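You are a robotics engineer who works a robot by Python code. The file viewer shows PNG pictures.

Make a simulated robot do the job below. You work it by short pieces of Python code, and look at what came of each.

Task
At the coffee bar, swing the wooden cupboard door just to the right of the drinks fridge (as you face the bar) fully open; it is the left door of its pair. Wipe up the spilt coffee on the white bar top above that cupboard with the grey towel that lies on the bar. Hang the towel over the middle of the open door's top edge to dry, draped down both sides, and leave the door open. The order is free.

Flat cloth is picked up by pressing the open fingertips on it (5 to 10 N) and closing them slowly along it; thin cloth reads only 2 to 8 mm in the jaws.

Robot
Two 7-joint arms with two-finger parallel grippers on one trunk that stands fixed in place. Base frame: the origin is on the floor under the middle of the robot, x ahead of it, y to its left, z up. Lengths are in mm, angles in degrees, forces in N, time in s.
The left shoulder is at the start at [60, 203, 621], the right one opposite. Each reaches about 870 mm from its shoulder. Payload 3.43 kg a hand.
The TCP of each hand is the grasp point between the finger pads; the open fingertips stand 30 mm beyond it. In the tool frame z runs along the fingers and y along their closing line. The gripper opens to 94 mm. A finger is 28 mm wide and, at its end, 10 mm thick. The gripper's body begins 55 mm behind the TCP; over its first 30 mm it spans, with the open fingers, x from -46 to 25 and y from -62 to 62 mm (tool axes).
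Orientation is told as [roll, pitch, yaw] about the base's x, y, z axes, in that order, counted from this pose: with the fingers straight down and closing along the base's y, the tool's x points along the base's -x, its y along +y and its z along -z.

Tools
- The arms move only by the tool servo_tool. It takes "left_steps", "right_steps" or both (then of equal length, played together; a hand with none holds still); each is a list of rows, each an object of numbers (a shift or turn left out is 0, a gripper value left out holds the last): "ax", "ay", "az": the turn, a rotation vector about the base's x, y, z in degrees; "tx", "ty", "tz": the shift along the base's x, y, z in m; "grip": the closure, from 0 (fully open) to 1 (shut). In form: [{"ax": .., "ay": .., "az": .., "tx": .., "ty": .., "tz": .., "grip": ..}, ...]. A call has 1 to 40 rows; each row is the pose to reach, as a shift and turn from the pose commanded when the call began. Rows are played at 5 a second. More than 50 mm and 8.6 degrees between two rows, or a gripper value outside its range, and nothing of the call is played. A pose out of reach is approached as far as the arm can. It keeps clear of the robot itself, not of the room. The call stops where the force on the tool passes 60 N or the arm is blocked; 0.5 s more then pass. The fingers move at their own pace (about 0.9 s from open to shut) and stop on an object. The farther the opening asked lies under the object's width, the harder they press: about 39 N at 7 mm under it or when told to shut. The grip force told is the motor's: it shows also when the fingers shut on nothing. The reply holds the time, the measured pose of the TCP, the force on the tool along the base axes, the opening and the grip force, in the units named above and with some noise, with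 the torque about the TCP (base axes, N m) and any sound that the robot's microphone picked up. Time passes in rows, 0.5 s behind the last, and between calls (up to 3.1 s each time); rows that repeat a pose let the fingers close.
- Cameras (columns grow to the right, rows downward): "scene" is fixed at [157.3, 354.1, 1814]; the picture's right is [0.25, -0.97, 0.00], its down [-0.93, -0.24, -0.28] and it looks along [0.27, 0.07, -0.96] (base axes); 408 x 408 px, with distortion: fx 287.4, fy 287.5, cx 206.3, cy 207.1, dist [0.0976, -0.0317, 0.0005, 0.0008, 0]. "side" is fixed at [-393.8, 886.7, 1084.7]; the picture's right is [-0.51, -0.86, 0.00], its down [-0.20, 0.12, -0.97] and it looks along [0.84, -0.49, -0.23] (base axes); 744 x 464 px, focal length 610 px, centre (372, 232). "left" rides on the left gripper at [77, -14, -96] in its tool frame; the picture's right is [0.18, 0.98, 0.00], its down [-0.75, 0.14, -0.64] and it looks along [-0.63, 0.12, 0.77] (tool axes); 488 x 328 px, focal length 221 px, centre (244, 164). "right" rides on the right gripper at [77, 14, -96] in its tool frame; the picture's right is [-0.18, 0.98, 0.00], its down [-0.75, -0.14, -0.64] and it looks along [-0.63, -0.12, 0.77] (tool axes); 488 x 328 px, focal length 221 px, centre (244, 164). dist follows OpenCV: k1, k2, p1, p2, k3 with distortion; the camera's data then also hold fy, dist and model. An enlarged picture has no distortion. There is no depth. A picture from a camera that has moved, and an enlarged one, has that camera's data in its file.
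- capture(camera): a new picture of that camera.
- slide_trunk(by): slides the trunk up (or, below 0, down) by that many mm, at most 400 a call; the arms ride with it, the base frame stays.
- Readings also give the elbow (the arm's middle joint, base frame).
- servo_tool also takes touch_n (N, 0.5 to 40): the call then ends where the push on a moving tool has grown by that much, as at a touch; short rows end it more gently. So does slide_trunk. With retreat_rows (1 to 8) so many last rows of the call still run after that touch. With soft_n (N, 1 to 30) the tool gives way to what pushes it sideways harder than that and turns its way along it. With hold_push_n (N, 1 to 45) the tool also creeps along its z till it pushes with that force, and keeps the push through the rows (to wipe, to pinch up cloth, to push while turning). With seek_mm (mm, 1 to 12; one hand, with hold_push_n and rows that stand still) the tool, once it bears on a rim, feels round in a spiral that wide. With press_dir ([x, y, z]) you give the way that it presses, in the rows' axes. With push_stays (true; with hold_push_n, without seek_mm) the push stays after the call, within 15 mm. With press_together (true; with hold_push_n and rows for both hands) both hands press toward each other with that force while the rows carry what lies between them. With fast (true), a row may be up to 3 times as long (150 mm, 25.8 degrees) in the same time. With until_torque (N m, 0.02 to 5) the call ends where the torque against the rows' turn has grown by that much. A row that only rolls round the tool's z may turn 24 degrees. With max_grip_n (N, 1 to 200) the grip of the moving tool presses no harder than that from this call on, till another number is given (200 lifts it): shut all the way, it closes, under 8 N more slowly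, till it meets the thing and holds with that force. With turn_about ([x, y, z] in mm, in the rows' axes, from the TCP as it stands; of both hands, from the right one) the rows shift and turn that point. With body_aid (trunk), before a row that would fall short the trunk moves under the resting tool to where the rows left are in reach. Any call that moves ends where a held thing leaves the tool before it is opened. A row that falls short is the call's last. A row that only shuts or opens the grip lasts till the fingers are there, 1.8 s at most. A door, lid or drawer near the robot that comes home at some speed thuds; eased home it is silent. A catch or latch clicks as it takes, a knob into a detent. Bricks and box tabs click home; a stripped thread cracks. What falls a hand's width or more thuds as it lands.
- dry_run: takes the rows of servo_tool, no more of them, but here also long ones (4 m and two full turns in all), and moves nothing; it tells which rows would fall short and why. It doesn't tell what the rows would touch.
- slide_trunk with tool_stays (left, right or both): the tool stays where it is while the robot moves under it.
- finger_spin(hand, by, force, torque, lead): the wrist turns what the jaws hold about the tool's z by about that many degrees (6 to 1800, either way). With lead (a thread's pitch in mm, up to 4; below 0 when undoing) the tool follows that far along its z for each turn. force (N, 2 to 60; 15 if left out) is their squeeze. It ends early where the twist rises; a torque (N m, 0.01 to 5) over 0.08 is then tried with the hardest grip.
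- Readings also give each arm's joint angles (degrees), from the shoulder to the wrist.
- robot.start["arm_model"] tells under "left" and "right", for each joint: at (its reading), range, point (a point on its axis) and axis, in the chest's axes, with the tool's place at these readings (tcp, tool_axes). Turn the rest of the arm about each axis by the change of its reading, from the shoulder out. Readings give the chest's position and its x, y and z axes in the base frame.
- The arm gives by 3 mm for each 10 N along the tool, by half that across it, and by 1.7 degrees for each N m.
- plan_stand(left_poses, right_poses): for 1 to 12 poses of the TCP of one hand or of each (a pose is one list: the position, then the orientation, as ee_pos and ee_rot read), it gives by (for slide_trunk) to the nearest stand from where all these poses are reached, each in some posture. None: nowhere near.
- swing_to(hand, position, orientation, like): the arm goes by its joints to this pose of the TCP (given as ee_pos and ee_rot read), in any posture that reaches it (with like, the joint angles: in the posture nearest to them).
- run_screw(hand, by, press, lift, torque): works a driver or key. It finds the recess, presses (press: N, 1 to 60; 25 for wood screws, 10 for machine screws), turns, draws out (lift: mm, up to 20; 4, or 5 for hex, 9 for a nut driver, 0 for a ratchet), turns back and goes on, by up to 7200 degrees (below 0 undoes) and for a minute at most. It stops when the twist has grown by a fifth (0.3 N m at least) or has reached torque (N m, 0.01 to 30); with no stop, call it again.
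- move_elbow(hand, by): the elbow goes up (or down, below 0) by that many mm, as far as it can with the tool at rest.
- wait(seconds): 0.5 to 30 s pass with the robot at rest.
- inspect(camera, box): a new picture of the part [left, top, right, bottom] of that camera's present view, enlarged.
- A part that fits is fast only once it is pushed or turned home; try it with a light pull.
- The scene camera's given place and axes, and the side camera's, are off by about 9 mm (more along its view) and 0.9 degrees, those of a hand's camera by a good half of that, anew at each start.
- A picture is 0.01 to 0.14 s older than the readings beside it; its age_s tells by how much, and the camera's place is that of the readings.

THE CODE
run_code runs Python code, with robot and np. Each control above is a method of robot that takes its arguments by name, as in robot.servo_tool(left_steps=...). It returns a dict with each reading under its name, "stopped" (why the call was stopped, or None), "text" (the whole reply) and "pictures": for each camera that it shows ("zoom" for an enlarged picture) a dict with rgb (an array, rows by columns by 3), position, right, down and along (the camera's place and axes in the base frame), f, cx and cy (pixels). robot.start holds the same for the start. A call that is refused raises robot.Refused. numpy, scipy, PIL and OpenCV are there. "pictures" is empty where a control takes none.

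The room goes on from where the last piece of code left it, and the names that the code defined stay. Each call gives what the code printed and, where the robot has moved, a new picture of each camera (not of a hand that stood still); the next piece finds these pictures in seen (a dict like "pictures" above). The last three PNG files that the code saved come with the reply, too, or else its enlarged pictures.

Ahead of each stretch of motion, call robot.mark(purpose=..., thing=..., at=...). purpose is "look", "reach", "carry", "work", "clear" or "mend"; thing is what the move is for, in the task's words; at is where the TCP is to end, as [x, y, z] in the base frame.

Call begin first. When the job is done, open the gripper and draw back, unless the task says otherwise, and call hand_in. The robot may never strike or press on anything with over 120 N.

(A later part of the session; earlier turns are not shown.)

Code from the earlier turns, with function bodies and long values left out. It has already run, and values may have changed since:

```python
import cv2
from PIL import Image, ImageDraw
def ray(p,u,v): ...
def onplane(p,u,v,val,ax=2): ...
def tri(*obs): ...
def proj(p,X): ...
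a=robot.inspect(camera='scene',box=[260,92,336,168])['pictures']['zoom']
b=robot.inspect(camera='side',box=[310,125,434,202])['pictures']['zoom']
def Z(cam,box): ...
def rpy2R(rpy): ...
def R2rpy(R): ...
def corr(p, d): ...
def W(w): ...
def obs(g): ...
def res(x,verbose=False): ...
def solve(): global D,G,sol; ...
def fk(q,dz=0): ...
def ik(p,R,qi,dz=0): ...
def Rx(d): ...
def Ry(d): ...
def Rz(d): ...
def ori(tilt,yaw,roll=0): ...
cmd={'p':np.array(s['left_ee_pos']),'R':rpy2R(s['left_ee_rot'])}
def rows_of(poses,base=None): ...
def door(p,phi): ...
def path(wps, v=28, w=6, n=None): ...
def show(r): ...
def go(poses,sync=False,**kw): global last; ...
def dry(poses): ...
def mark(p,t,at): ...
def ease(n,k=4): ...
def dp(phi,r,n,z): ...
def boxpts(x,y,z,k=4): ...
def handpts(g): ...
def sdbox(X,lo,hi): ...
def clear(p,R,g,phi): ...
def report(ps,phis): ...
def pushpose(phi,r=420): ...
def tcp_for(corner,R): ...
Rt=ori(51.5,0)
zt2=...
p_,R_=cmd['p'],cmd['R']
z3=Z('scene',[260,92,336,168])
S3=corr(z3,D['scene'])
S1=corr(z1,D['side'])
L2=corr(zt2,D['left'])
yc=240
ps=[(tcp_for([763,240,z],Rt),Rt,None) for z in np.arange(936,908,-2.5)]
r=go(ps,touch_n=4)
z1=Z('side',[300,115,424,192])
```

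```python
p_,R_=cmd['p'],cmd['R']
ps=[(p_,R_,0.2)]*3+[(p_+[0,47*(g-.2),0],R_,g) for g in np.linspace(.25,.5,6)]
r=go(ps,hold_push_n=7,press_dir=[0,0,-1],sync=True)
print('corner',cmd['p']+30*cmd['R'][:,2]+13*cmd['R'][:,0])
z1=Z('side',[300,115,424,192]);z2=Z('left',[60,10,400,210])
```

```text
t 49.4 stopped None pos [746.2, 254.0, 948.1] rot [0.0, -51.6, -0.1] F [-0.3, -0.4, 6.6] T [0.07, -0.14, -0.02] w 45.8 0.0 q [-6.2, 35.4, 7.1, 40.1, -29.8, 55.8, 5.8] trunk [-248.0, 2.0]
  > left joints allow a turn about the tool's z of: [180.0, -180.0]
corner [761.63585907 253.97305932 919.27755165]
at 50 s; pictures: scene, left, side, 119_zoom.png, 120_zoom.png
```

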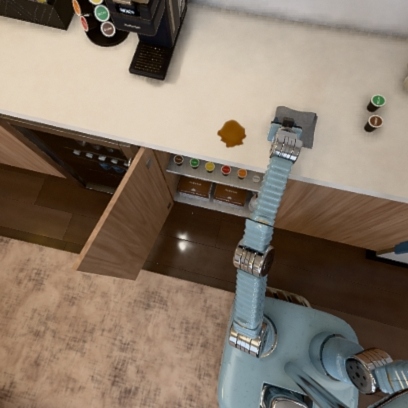

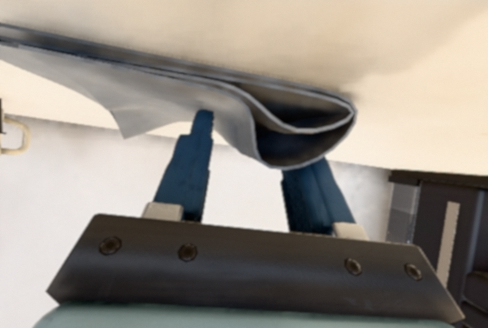

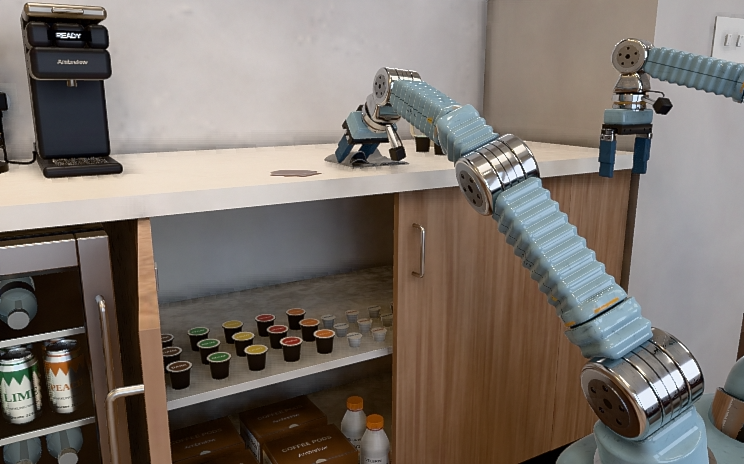

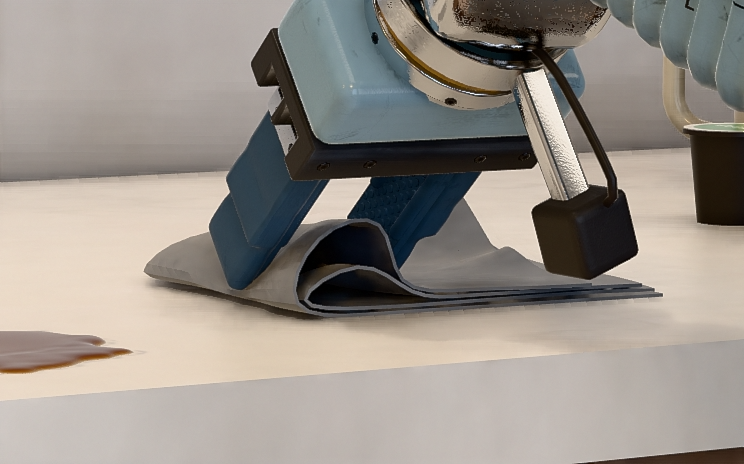

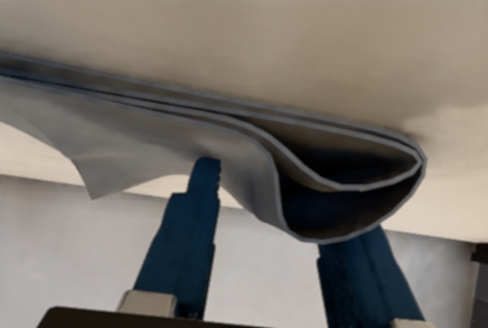

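```python
p_,R_=cmd['p'],cmd['R']
ps=[(p_,R_,0.5)]+[(p_+[0,47*(g-.5),0],R_,g) for g in np.linspace(.55,.9,8)]+[(p_+[0,47*.44,0],R_,1.0)]*3
r=go(ps,hold_push_n=7,press_dir=[0,0,-1],sync=True)
print('corner',cmd['p']+30*cmd['R'][:,2]+13*cmd['R'][:,0])
z1=Z('side',[300,115,424,192]);z2=Z('left',[60,10,400,210]);z3=Z('scene',[255,92,331,168])
```

```text
t 52.2 stopped None pos [746.6, 273.8, 948.3] rot [0.1, -51.8, 0.1] F [0.8, -0.1, 6.9] T [-0.02, -0.14, -0.01] w 7.6 31.7 q [-4.0, 35.1, 7.7, 39.3, -28.5, 55.8, 3.6] trunk [-248.0, 2.0]
  > left joints allow a turn about the tool's z of: [180.0, -180.0]
corner [762.1362467  273.87947582 919.53163678]
at 52 s; pictures: scene, left, side, 123_zoom.png, 124_zoom.png, 125_zoom.png
```

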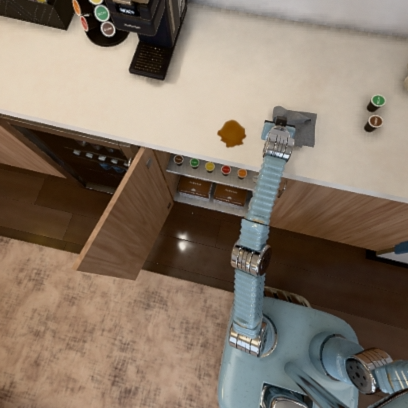

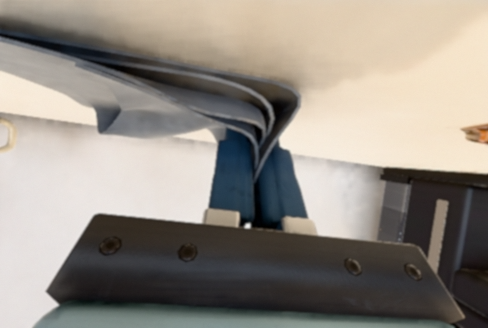

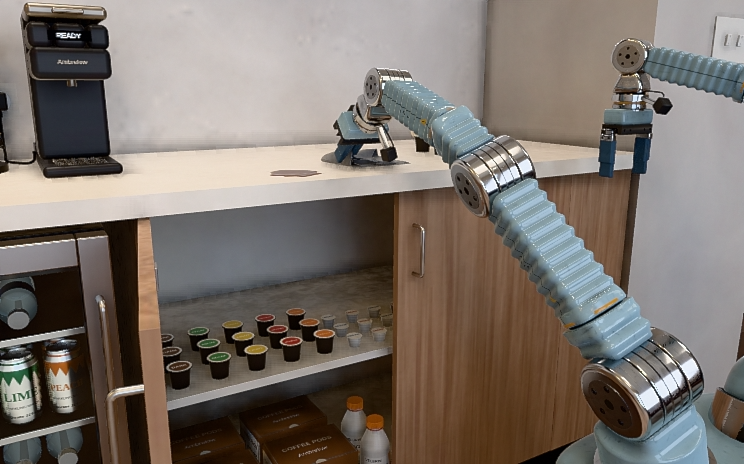

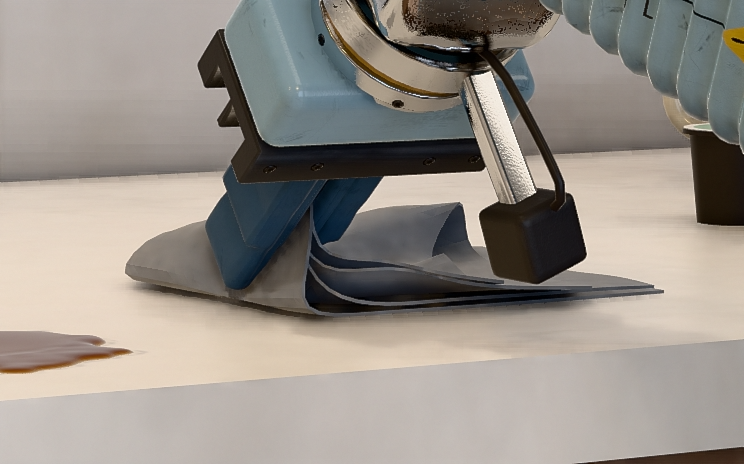

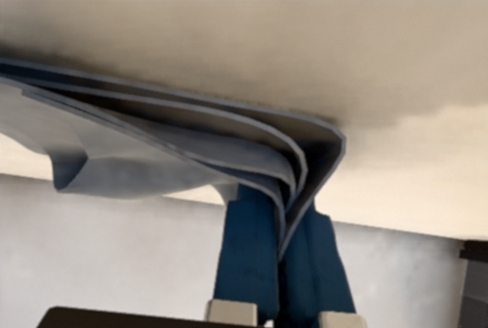

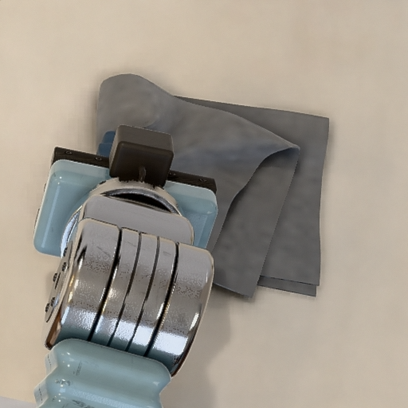

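```python
def cpose(x,y,yaw,tilt=52,z=None):
    R=ori(tilt,yaw);z=(cmd['p']+30*cmd['R'][:,2]+13*cmd['R'][:,0])[2] if z is None else z
    return tcp_for([x,y,z],R),R
ps=path([cpose(728,305,2),cpose(699,345,3),cpose(695,410,6),cpose(697,482,12,53)],v=9)
print(len(ps));t_=robot.dry_run(left_steps=rows_of(ps))['text'];print(t_)
if 'every row' in t_:
    mark('work','spilt coffee, with the grey towel',ps[-1][0])
    r=go(ps,hold_push_n=8,press_dir=[0,0,-1],sync=True)
    print('corner',cmd['p']+30*cmd['R'][:,2]+13*cmd['R'][:,0])
    z1=Z('side',[230,120,354,197]);z3=Z('scene',[190,95,270,175])
```

```text
28
every row is in reach
t 58.4 stopped None pos [681.6, 478.0, 948.3] rot [-0.4, -52.9, 12.1] F [0.0, -3.9, 8.1] T [-0.13, -0.1, -0.13] w 7.3 30.8 q [15.4, 25.0, 6.0, 45.7, -17.5, 51.7, -6.2] trunk [-248.0, 2.0]
  > left joints allow a turn about the tool's z of: [170.0, -190.0]
corner [697.37177121 481.16697821 919.83561029]
at 58 s; pictures: scene, left, side, 129_zoom.png, 130_zoom.png
```

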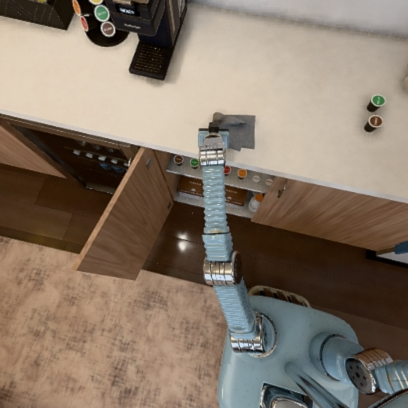

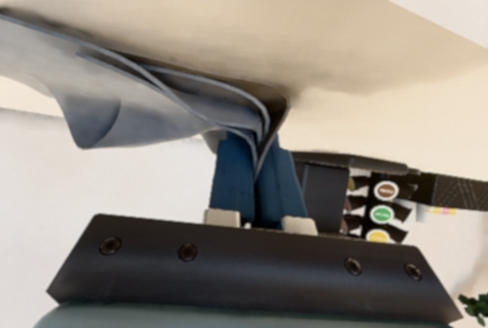

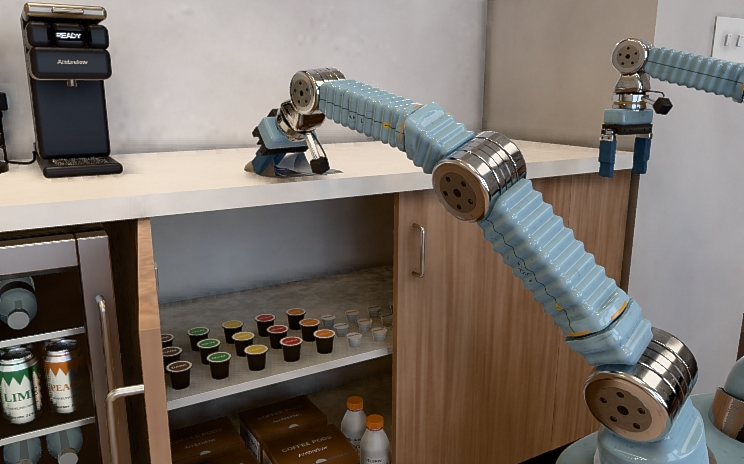

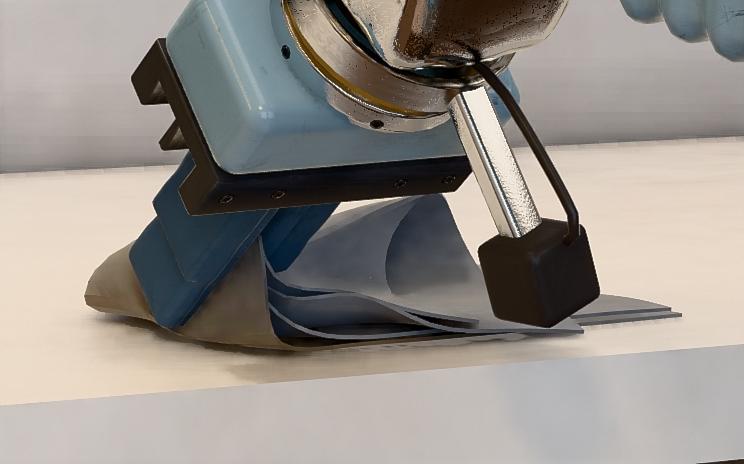

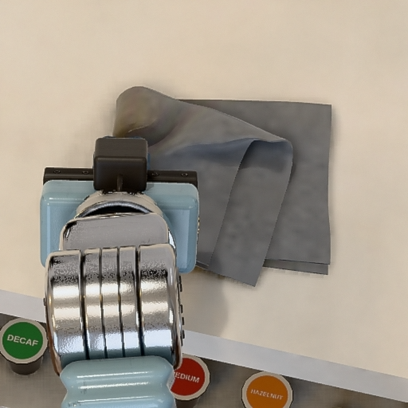

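```python
ps=path([cpose(719,466,13,54),cpose(727,425,11,54),cpose(724,375,8,53),cpose(705,330,5,52)],v=9)
print(len(ps));t_=robot.dry_run(left_steps=rows_of(ps))['text'];print(t_)
if 'every row' in t_:
    mark('work','spilt coffee, with the grey towel',ps[-1][0])
    r=go(ps,hold_push_n=8,press_dir=[0,0,-1],sync=True)
    print('corner',cmd['p']+30*cmd['R'][:,2]+13*cmd['R'][:,0])
    z1=Z('side',[245,130,369,207]);z3=Z('scene',[200,95,280,175]);z2=Z('left',[240,20,488,186])
```

```text
21
every row is in reach
t 63.0 stopped None pos [688.3, 330.8, 947.3] rot [0.7, -52.3, 5.0] F [2.5, 2.0, 7.1] T [0.08, -0.23, 0.05] w 7.3 31.1 q [-1.7, 20.1, 2.0, 61.4, -27.9, 46.8, 8.0] trunk [-248.0, 2.0]
  > left joints allow a turn about the tool's z of: [190.0, -200.0]
corner [703.99307253 332.54087598 918.66965202]
at 63 s; pictures: scene, left, side, 134_zoom.png, 135_zoom.png, 136_zoom.png
```

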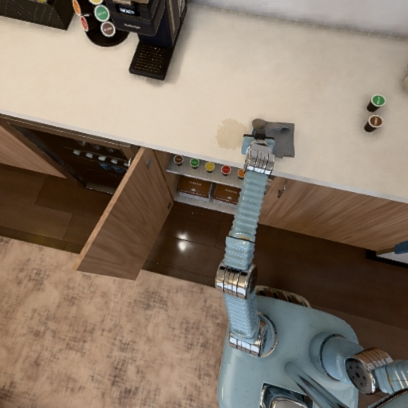

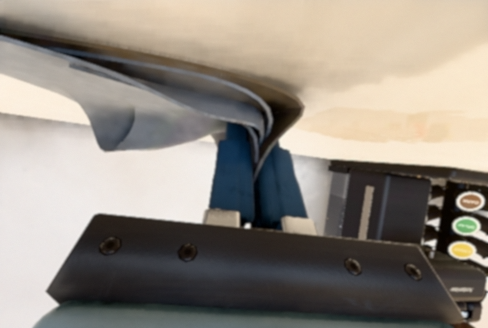

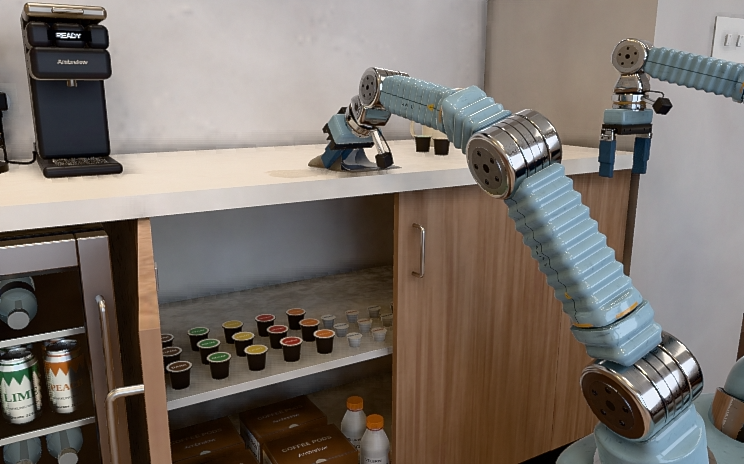

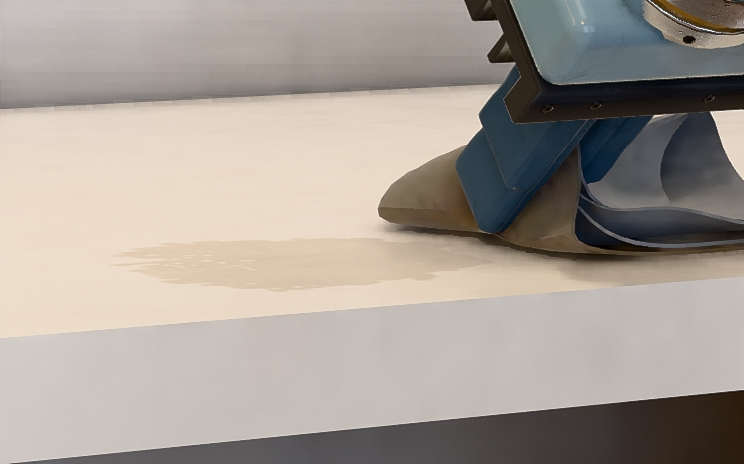

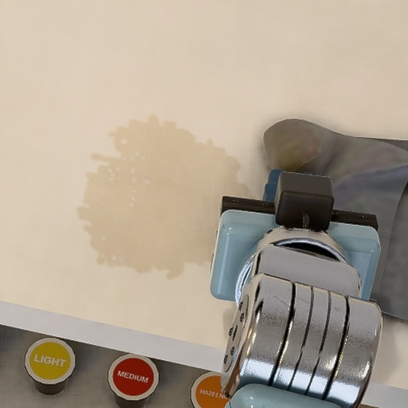

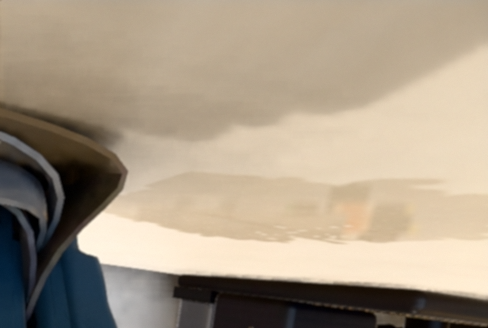

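```python
def filmmap(name,box=[200,95,280,175],n=4):
    zs=[Z('scene',box) for _ in range(n)];q=corr(zs[0],D['scene']);img=np.mean([z['rgb'].astype(np.float32) for z in zs],0)
    xs=np.arange(800,590,-1/3);ys=np.arange(520,300,-1/3);Y,X=np.meshgrid(ys,xs)
    d=np.stack([X,Y,np.full_like(X,914)],-1)-q['position'];zz=d@q['along']
    u=q['cx']+q['f']*(d@q['right'])/zz;v=q['cy']+q['f']*(d@q['down'])/zz
    m=cv2.remap(img,u.astype(np.float32),v.astype(np.float32),cv2.INTER_LINEAR)
    ratio=m[...,2]/(m[...,0]+1);ref=np.median(ratio[10:60,60:300])
    k=np.clip((ref-ratio)/0.14+.1,0,1)
    out=cv2.applyColorMap((k*255).astype(np.uint8),cv2.COLORMAP_TURBO)[...,::-1]
    out=np.hstack([out,np.clip((m-130)*2.6,0,255).astype(np.uint8)])
    im=Image.fromarray(out);dr=ImageDraw.Draw(im)
    for x in range(600,801,20): dr.text((2,(800-x)*3-5),str(x),fill='white');dr.line([24,(800-x)*3,34,(800-x)*3],fill='white')
    for y in range(320,521,20): dr.text(((520-y)*3-8,2),str(y),fill='white');dr.line([(520-y)*3,14,(520-y)*3,24],fill='white')
    im.save(name);return ref-ratio
f1=filmmap('f1.png')
```

```text
at 63 s; pictures: f1.png
```

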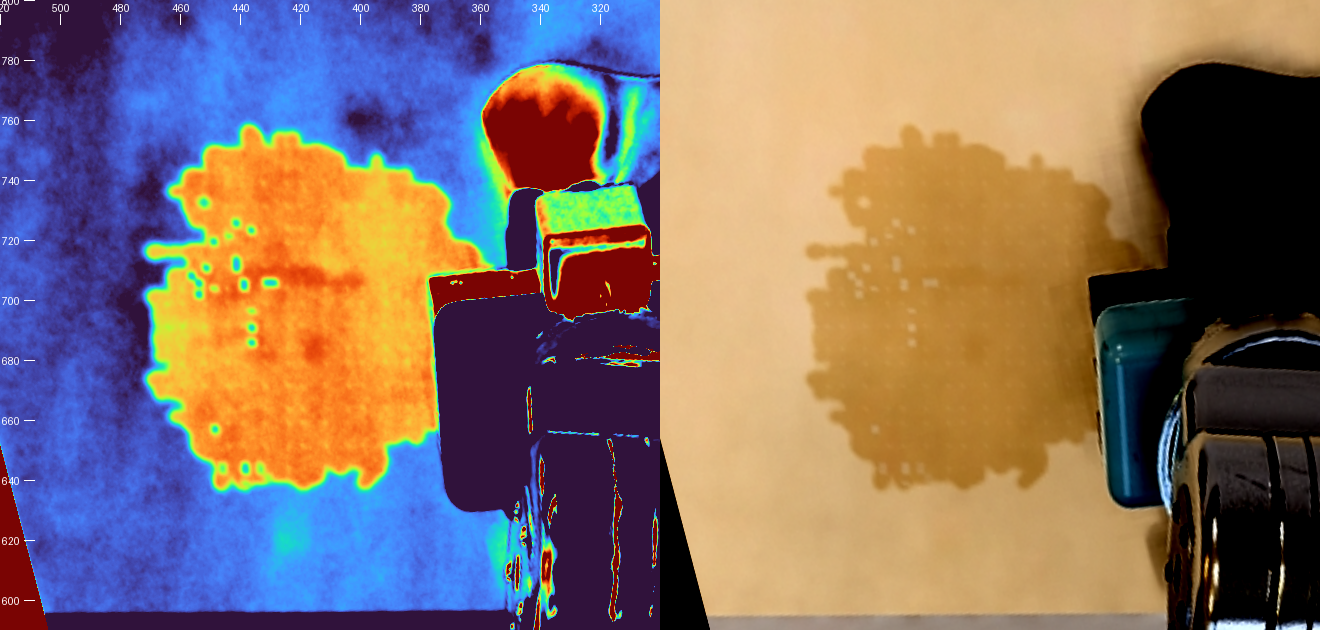

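```python
def wipe(wps,v=10,F=10):
    ps=path([cpose(*w) for w in wps],v=v)
    t_=robot.dry_run(left_steps=rows_of(ps))['text'];print(len(ps),t_)
    if 'every row' not in t_: return None
    mark('work','spilt coffee, with the grey towel',ps[-1][0])
    r=go(ps,hold_push_n=F,press_dir=[0,0,-1],sync=True)
    print('corner',cmd['p']+30*cmd['R'][:,2]+13*cmd['R'][:,0]);return r
r=wipe([(668,360,5),(654,405,6),(654,460,8),(666,488,9),(677,460,8),(677,400,6),(682,325,4)])
z1=Z('side',[270,120,394,197])
f2=filmmap('f2.png');Image.fromarray(z1['rgb']).save('s.png')
```

```text
37 every row is in reach
t 70.7 stopped None pos [664.0, 325.3, 947.5] rot [0.0, -52.0, 3.7] F [0.4, 4.2, 10.7] T [0.13, -0.17, 0.1] w 7.3 30.6 q [-2.9, 15.4, 0.3, 68.2, -25.5, 44.8, 6.6] trunk [-248.0, 2.0]
  > left joints allow a turn about the tool's z of: [190.0, -200.0]
corner [679.60413053 326.30907386 918.78601594]
at 71 s; pictures: scene, left, side, f2.png, s.png
```

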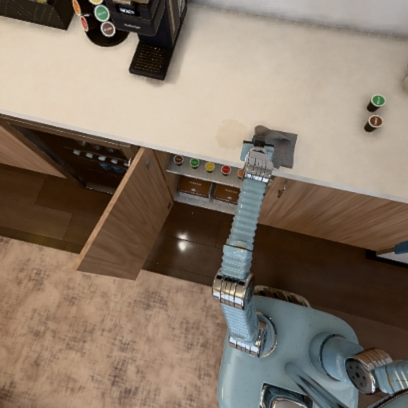

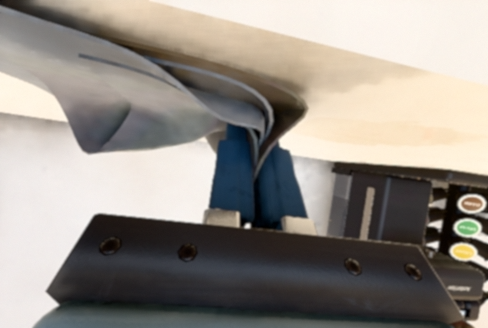

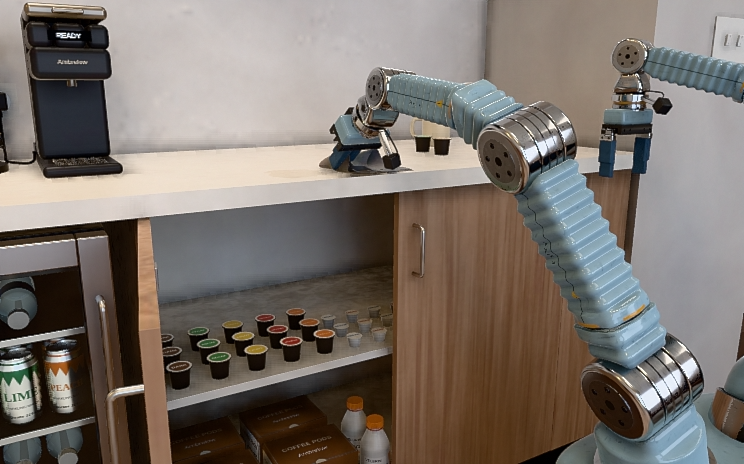

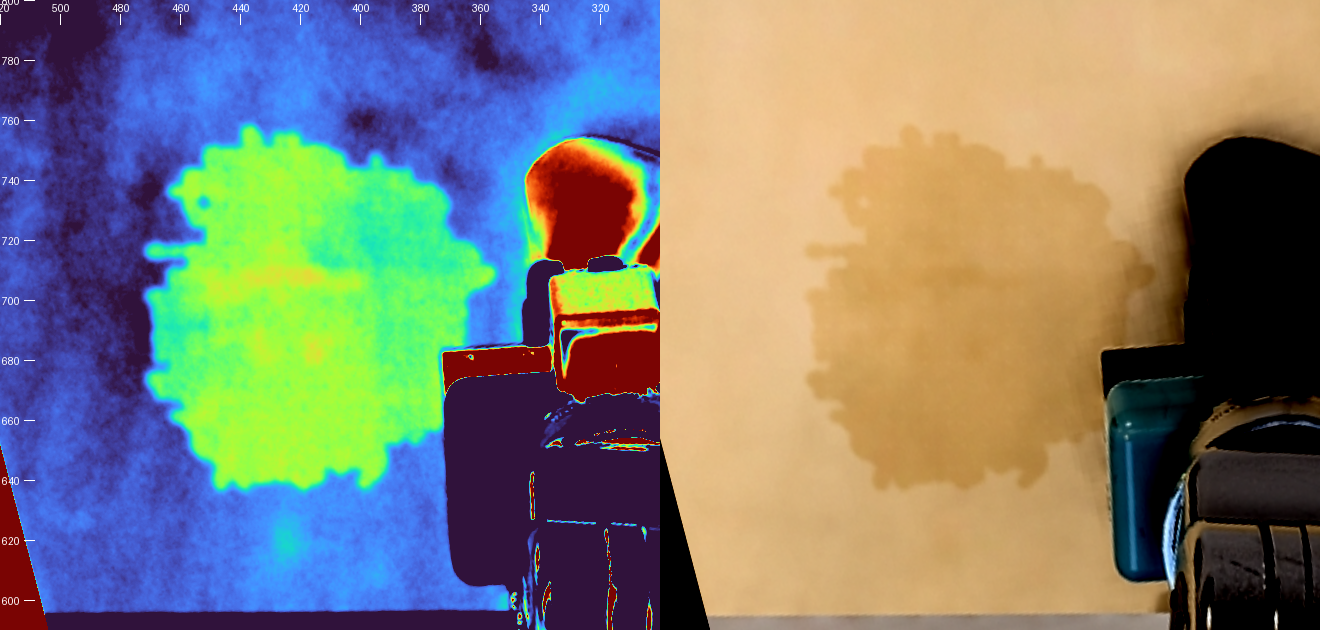

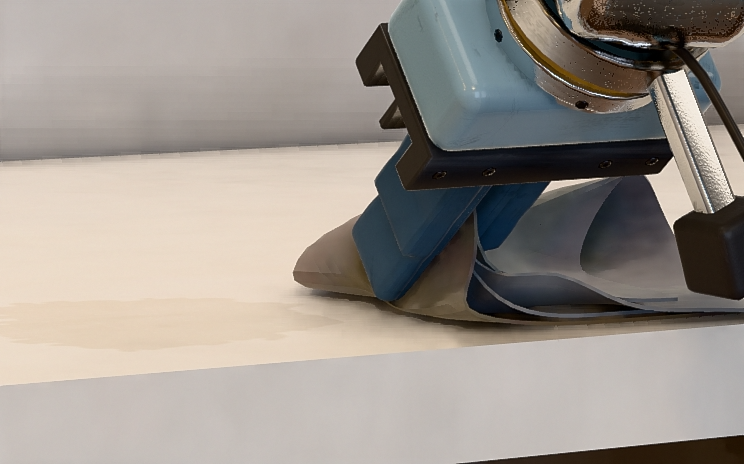

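```python
def lvl(f):
    g=lambda x0,x1,y0,y1:round(float(np.mean(f[(800-x1)*3:(800-x0)*3,(520-y1)*3:(520-y0)*3])),4)
    return dict(far=g(735,748,410,445),mid=g(690,720,400,450),near=g(648,670,400,445),bgfar=g(762,785,410,445),bgnear=g(605,630,400,460))
print(lvl(f1),lvl(f2))
r=robot.wait(seconds=5);show(r)
f3=filmmap('f3.png');print(lvl(f3))
```

```text
{'far': 0.0886, 'mid': 0.0873, 'near': 0.0897, 'bgfar': 0.0076, 'bgnear': 0.0105} {'far': 0.0529, 'mid': 0.0542, 'near': 0.0556, 'bgfar': 0.0069, 'bgnear': 0.01}
t 75.7 stopped None pos [664.0, 324.8, 947.5] rot [-0.1, -52.0, 3.7] F [-1.3, 5.0, 11.5] T [0.14, -0.15, 0.07] w 7.3 31.5 q [-2.9, 15.5, 0.3, 68.2, -25.6, 44.8, 6.6] trunk [-248.0, 2.0]
{'far': 0.0346, 'mid': 0.0355, 'near': 0.0382, 'bgfar': 0.007, 'bgnear': 0.0101}
at 76 s; pictures: scene, side, f3.png
```

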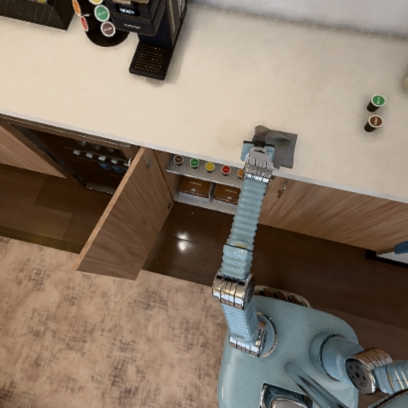

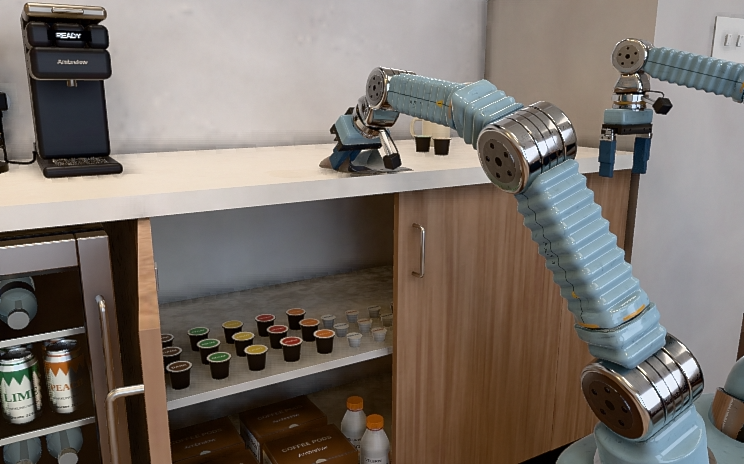

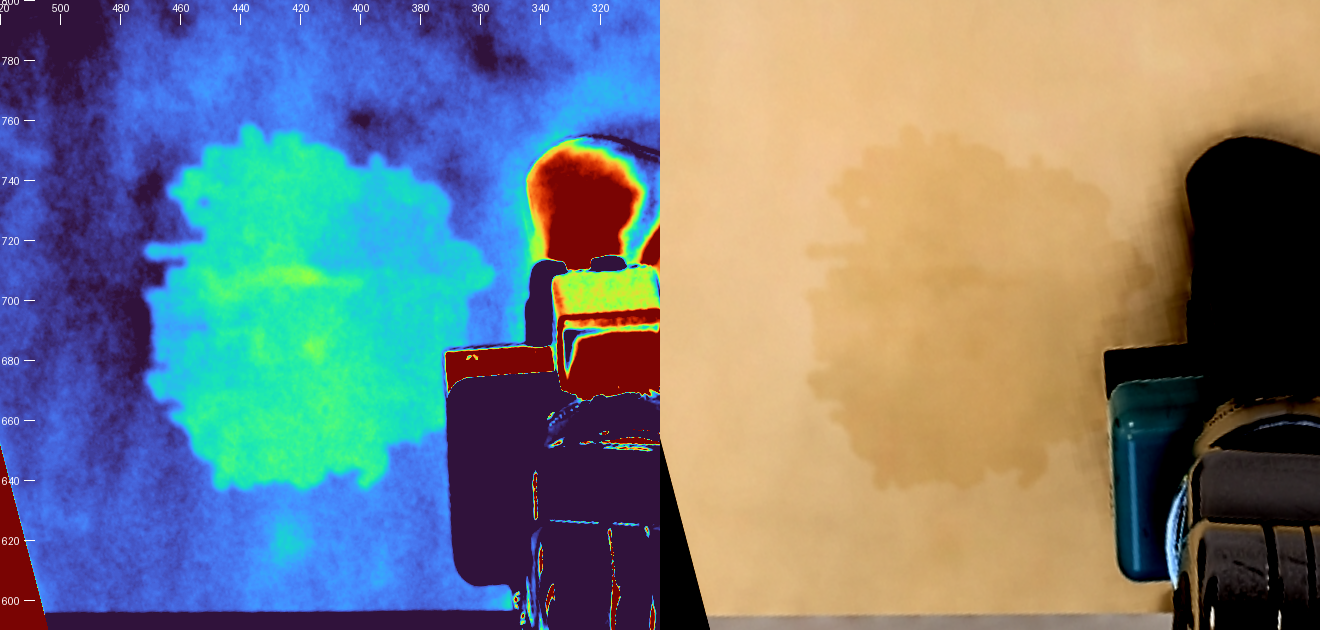

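```python
def gpose(c_,gam,yaw,tilt=52):
    R=Rz(yaw)@Rx(gam)@ori(tilt,0);return tcp_for(c_,R),R
def dc(n,z,r=257): return dp(100,r,n-13,z)   # n: off the door's mid-plane, + is the far side
carry=path([gpose([674,333,965],8,3),gpose([620,420,1040],45,0),gpose([480,575,1065],72,-7),gpose(dc(-90,1068),80,-10)],v=24,w=5)
report(carry[::2],100)
rest=[gpose(dc(n,z),g,-10) for n,z,g in[(30,1068,80),(30,1010,80),(-30,1010,80),(-25,950,80),(-15,900,70),(-80,900,70)]]
dry(carry+rest)
q=np.array(last['left_joint angles'])
for P in carry[::3]+rest:
    q,e=ik(P[0],P[1],q,72);print(q.round(),round(e,1),fk(q,72)[2][3].round())
report([(p,R,1) for p,R in rest],100)
```

```text
[663. 325. 956.] 1.0 {'fing': (371, 13), 'body': (337, 55), 'cam': (399, 60), 'wrist': (369, 86)}
[658. 328. 994.] 1.0 {'fing': (376, 50), 'body': (351, 85), 'cam': (400, 85), 'wrist': (385, 116)}
[ 649.  339. 1020.] 1.0 {'fing': (370, 75), 'body': (362, 100), 'cam': (393, 106), 'wrist': (396, 136)}
[ 635.  357. 1040.] 1.0 {'fing': (357, 96), 'body': (368, 110), 'cam': (380, 127), 'wrist': (401, 152)}
[ 619.  381. 1054.] 1.0 {'fing': (340, 111), 'body': (370, 118), 'cam': (363, 147), 'wrist': (400, 165)}
[ 599.  406. 1062.] 1.0 {'fing': (323, 121), 'body': (367, 125), 'cam': (345, 165), 'wrist': (393, 176)}
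[ 573.  436. 1066.] 1.0 {'fing': (303, 128), 'body': (354, 138), 'cam': (322, 185), 'wrist': (379, 192)}
[ 540.  472. 1070.] 1.0 {'fing': (280, 139), 'body': (327, 155), 'cam': (293, 211), 'wrist': (350, 206)}
[ 504.  510. 1073.] 1.0 {'fing': (259, 157), 'body': (293, 173), 'cam': (262, 241), 'wrist': (317, 225)}
[ 468.  544. 1074.] 1.0 {'fing': (241, 176), 'body': (264, 197), 'cam': (237, 273), 'wrist': (288, 250)}
[ 431.  574. 1074.] 1.0 {'fing': (227, 199), 'body': (240, 225), 'cam': (218, 305), 'wrist': (265, 278)}
[ 394.  602. 1074.] 1.0 {'fing': (215, 226), 'body': (220, 257), 'cam': (202, 339), 'wrist': (245, 310)}
[ 354.  628. 1073.] 1.0 {'fing': (206, 257), 'body': (203, 292), 'cam': (189, 376), 'wrist': (227, 346)}
[ 334.  641. 1073.] 1.0 {'fing': (202, 273), 'body': (195, 311), 'cam': (184, 394), 'wrist': (220, 364)}
33 rows: every row is in reach
[ -4.  17.   1.  64. -26.  48.   5.] 0.0 [196. 303. 993.]
[ -8.  19.  -0.  53. -34.  58.  -1.] 0.0 [206. 290. 993.]
[-11.  17.  -2.  52. -44.  59.  -9.] 0.0 [195. 287. 998.]
[-12.  12.  -4.  59. -52.  55. -16.] 0.0 [ 164.  298. 1007.]
[ -9.   3.  -6.  70. -58.  47. -22.] 0.0 [ 117.  314. 1014.]
[ -7.  -6. -11.  79. -57.  37. -33.] 0.0 [  61.  327. 1014.]
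[-11. -14. -21.  84. -52.  28. -49.] 0.0 [  12.  341. 1005.]
[-19. -23. -31.  86. -49.  26. -63.] 0.0 [-31. 364. 983.]
[-27. -32. -36.  86. -48.  29. -76.] 0.0 [-71. 392. 949.]
[-65. -36. -58.  53. -50.  44. -98.] 0.0 [  8. 473. 900.]
[-57. -42. -58.  68. -52.  34. -94.] 0.0 [-32. 478. 878.]
[-41. -40. -49.  84. -53.  28. -84.] 0.0 [-75. 443. 900.]
[-38. -43. -54.  93. -56.  19. -82.] 0.0 [-92. 443. 887.]
[-41. -44. -59.  93. -52.  23. -79.] 0.0 [-89. 453. 876.]
[-25. -41. -49. 106. -53.  16. -70.] 0.0 [-117.  404.  910.]
[ 354.  759. 1073.] 1 {'fing': (180, 257), 'body': (140, 292), 'cam': (160, 375), 'wrist': (162, 346)}
[ 354.  759. 1015.] 1 {'fing': (122, 228), 'body': (83, 276), 'cam': (102, 360), 'wrist': (106, 328)}
[ 344.  700. 1015.] 1 {'fing': (128, 237), 'body': (112, 286), 'cam': (106, 370), 'wrist': (136, 338)}
[345. 705. 955.] 1 {'fing': (68, 221), 'body': (75, 280), 'cam': (49, 363), 'wrist': (96, 329)}
[347. 716. 910.] 1 {'fing': (20, 216), 'body': (60, 276), 'cam': (18, 360), 'wrist': (77, 326)}
[336. 652. 910.] 1 {'fing': (78, 227), 'body': (121, 287), 'cam': (79, 371), 'wrist': (139, 337)}
at 76 s; pictures: scene, side
```

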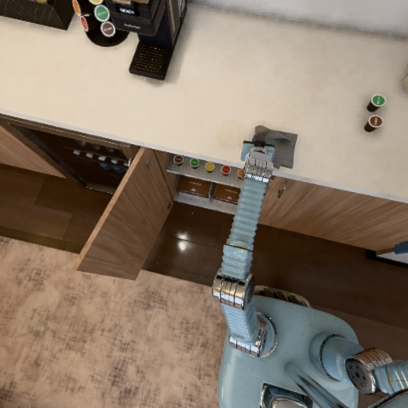

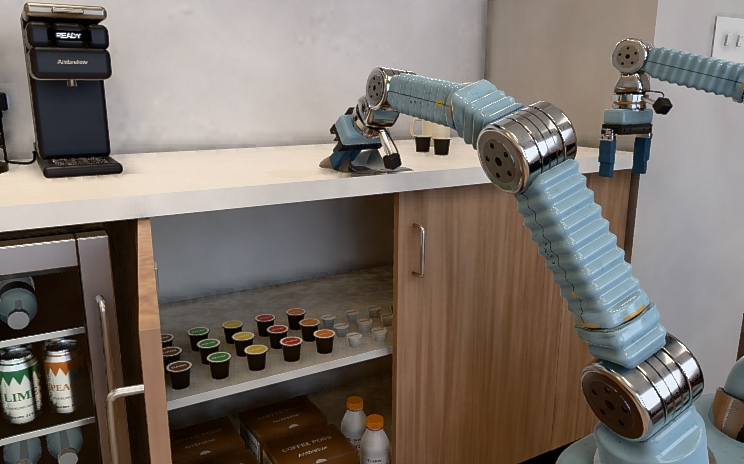

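```python
mark('carry','grey towel',gpose(dc(-15,900),75,-10)[0])
r=go(carry,sync=True)
def corner(): return cmd['p']+30*cmd['R'][:,2]+13*cmd['R'][:,0]
def dco(X):
    o=dc(0,0,0);X=np.array(X)-o;return np.round([X@(dc(0,0,1)-o),X@(dc(1,0,0)-o),X[2]],1)
print('r,n,z',dco(corner()))
z1=Z('side',[90,60,420,320]);z3=Z('scene',[70,160,180,270])
```

```text
t 82.3 stopped None pos [339.9, 638.6, 1070.0] rot [83.6, -8.0, -60.8] F [0.1, -0.6, 1.3] T [-0.07, -0.02, -0.01] w 7.3 30.0 q [-24.0, -34.6, -35.7, 87.5, -45.5, 28.0, -79.6] trunk [-248.0, 2.0]
  > left joints allow a turn about the tool's z of: [100.0, -330.0]
r,n,z [ 250.9  -90.7 1064.9]
at 82 s; pictures: scene, left, side, 159_zoom.png, 160_zoom.png
```

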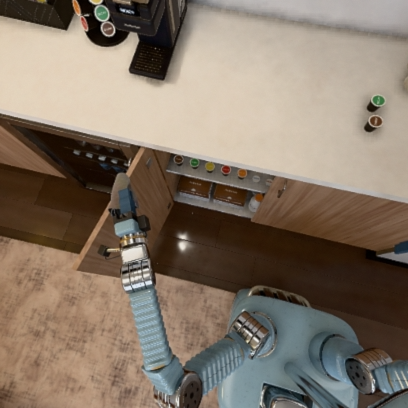

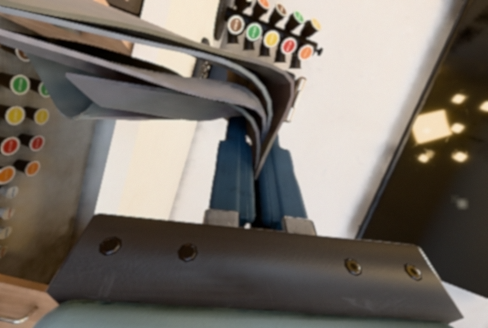

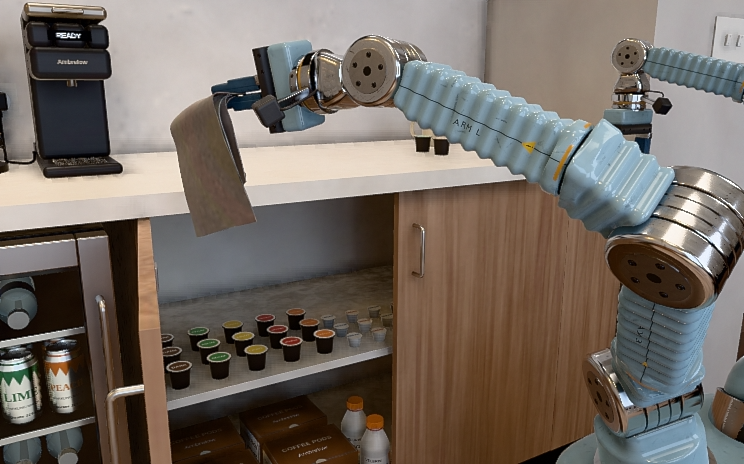

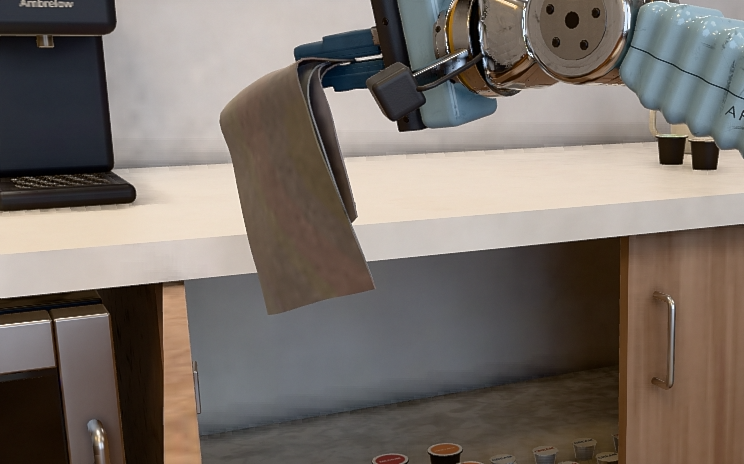

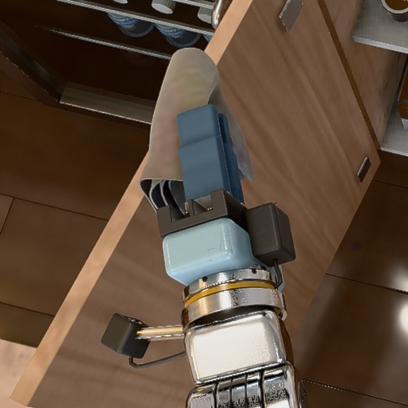

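```python
S1=corr(z1,D['side']);S3=corr(z3,D['scene']);Lp=corr(seen['left'],D['left'])
for n,ob in [('near top',[(S1,297,63),(S3,141,182),(Lp,297,75)]),('far top',[(S1,220,122),(S3,188,50)]),('ridge near',[(S1,340,61),(Lp,257,180)])]:
    X,e=tri(*ob);print(n,X,e,dco(X))
def onr(p,u,v,r_):
    o,d=ray(p,u,v);a0=dco(o)[0];a1=dco(o+1000*d)[0];return dco(o+d*1000*(r_-a0)/(a1-a0))
for n,uv,rr in[('long near',(375,289),300),('long far',(268,315),190),('short near',(354,222),300)]: print(n,onr(S1,*uv,rr),onr(S1,*uv,rr+20))
f4=filmmap('f4.png');print(lvl(f4))
z2=Z('side',[150,80,300,245]);z4=Z('left',[0,0,300,200])
Image.fromarray(z2['rgb']).save('s.png');Image.fromarray(np.rot90(z4['rgb'])).resize((492,732)).save('l.png')
```

```text
near top [ 304.9  678.1 1068.4] [0.9, 2.1, 1.4] [ 307.5  -86.1 1068.4]
far top [ 427.1  698.9 1023.8] [3.1, 3.1] [ 190.6  -44.9 1023.8]
ridge near [ 331.6  637.1 1071.4] [5.5, 5.5] [ 274.2 -122.  1071.4]
long near [ 300.  -129.4  918.3] [ 320.  -125.9  922.8]
long far [190.  -66.6 879.8] [210.  -65.1 884.6]
short near [ 300.  -117.3  964.9] [ 320.  -114.2  968.1]
{'far': 0.0159, 'mid': 0.0121, 'near': 0.0131, 'bgfar': 0.0049, 'bgnear': 0.0013}
at 85 s; pictures: f4.png, s.png, l.png
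```

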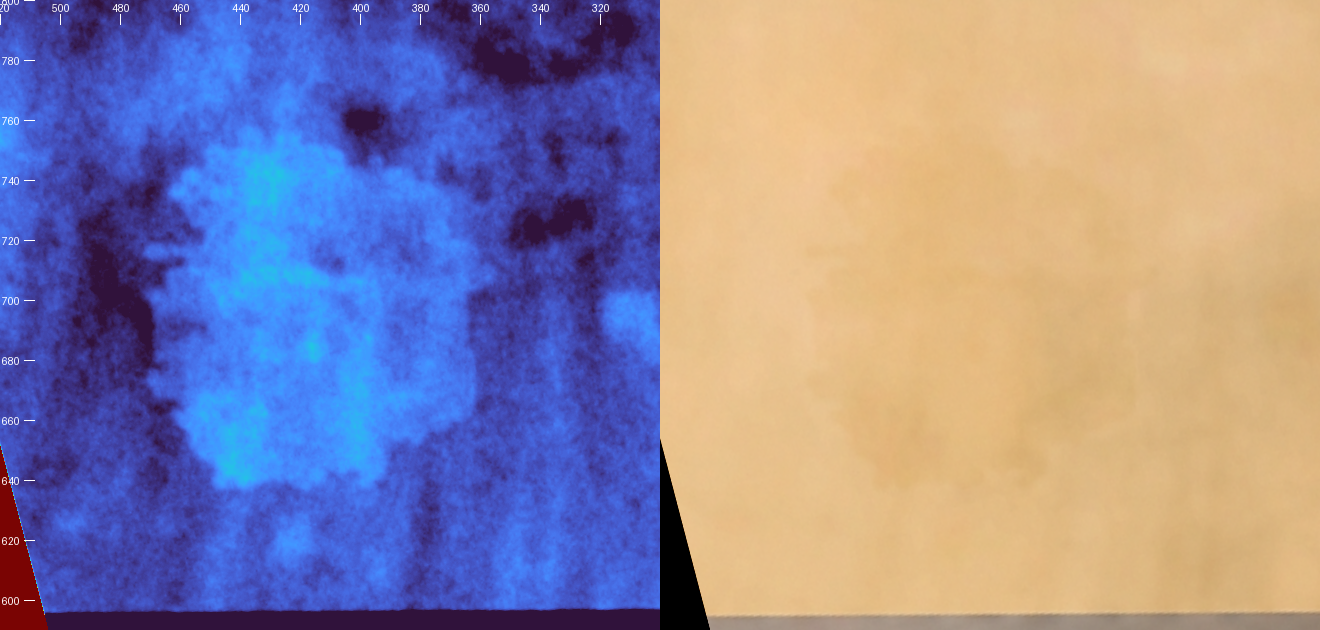

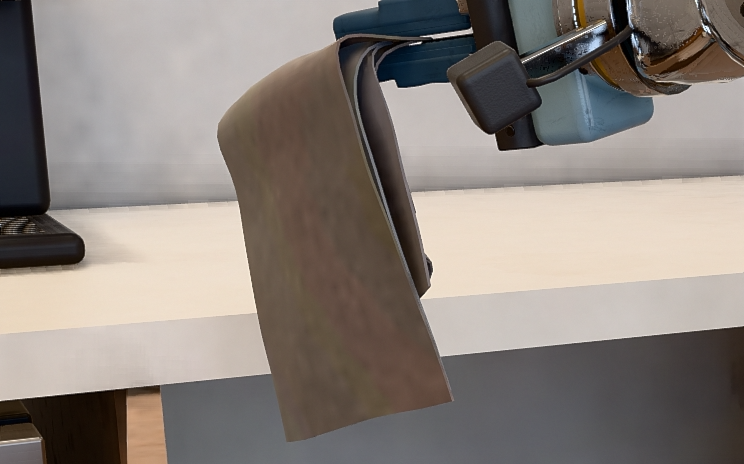

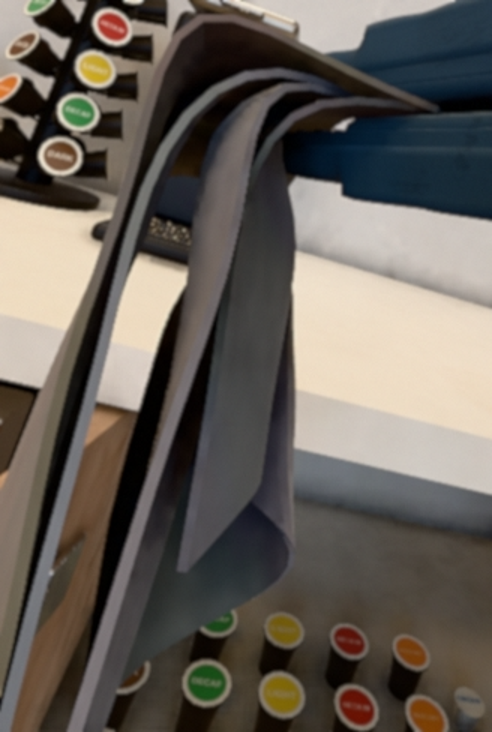

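```python
z5=Z('side',[180,160,304,237]);z6=Z('scene',[92,166,160,234])
S5=corr(z5,D['side']);L4=corr(z4,D['left']);S6=corr(z6,D['scene'])
im=Image.fromarray(z5['rgb']);dr=ImageDraw.Draw(im);im2=Image.fromarray(z6['rgb']).resize((816,816));d2=ImageDraw.Draw(im2)
for nm,uv,col in[('far',(120,193),'red'),('topnear',(107,122),'yellow'),('edge',(45,90),'cyan')]:
    o,d=ray(L4,*uv)
    for t in range(120,241,20):
        X=o+t*d;u,v=proj(S5,X);dr.ellipse([u-1.5,v-1.5,u+1.5,v+1.5],fill=col);dr.text((u+4,v-5),str(t),fill=col);print(nm,t,dco(X))
        u,v=2*proj(S6,X);d2.ellipse([u-1.5,v-1.5,u+1.5,v+1.5],fill=col);d2.text((u+4,v-5),str(t),fill=col)
im.save('s.png');im2.save('c.png');Image.fromarray(z5['rgb']).save('s0.png')
```

```text
far 120 [ 283.8 -125.3  988.4]
far 140 [ 266.8 -126.   977.9]
far 160 [ 249.8 -126.6  967.3]
far 180 [ 232.8 -127.3  956.8]
far 200 [ 215.8 -127.9  946.3]
far 220 [ 198.8 -128.6  935.7]
far 240 [ 181.9 -129.2  925.2]
topnear 120 [ 287.9 -109.4  983.1]
topnear 140 [ 271.6 -107.3  971.7]
topnear 160 [ 255.3 -105.3  960.3]
topnear 180 [ 239.  -103.3  948.9]
topnear 200 [ 222.7 -101.3  937.5]
topnear 220 [206.4 -99.3 926. ]
topnear 240 [190.1 -97.3 914.6]
edge 120 [ 295.1 -107.9  974.1]
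edge 140 [ 280.  -105.7  961.1]
edge 160 [ 265.  -103.5  948.2]
edge 180 [ 249.9 -101.2  935.3]
edge 200 [234.8 -99.  922.3]
edge 220 [219.7 -96.7 909.4]
edge 240 [204.6 -94.5 896.5]
at 85 s; pictures: s.png, c.png, s0.png
```

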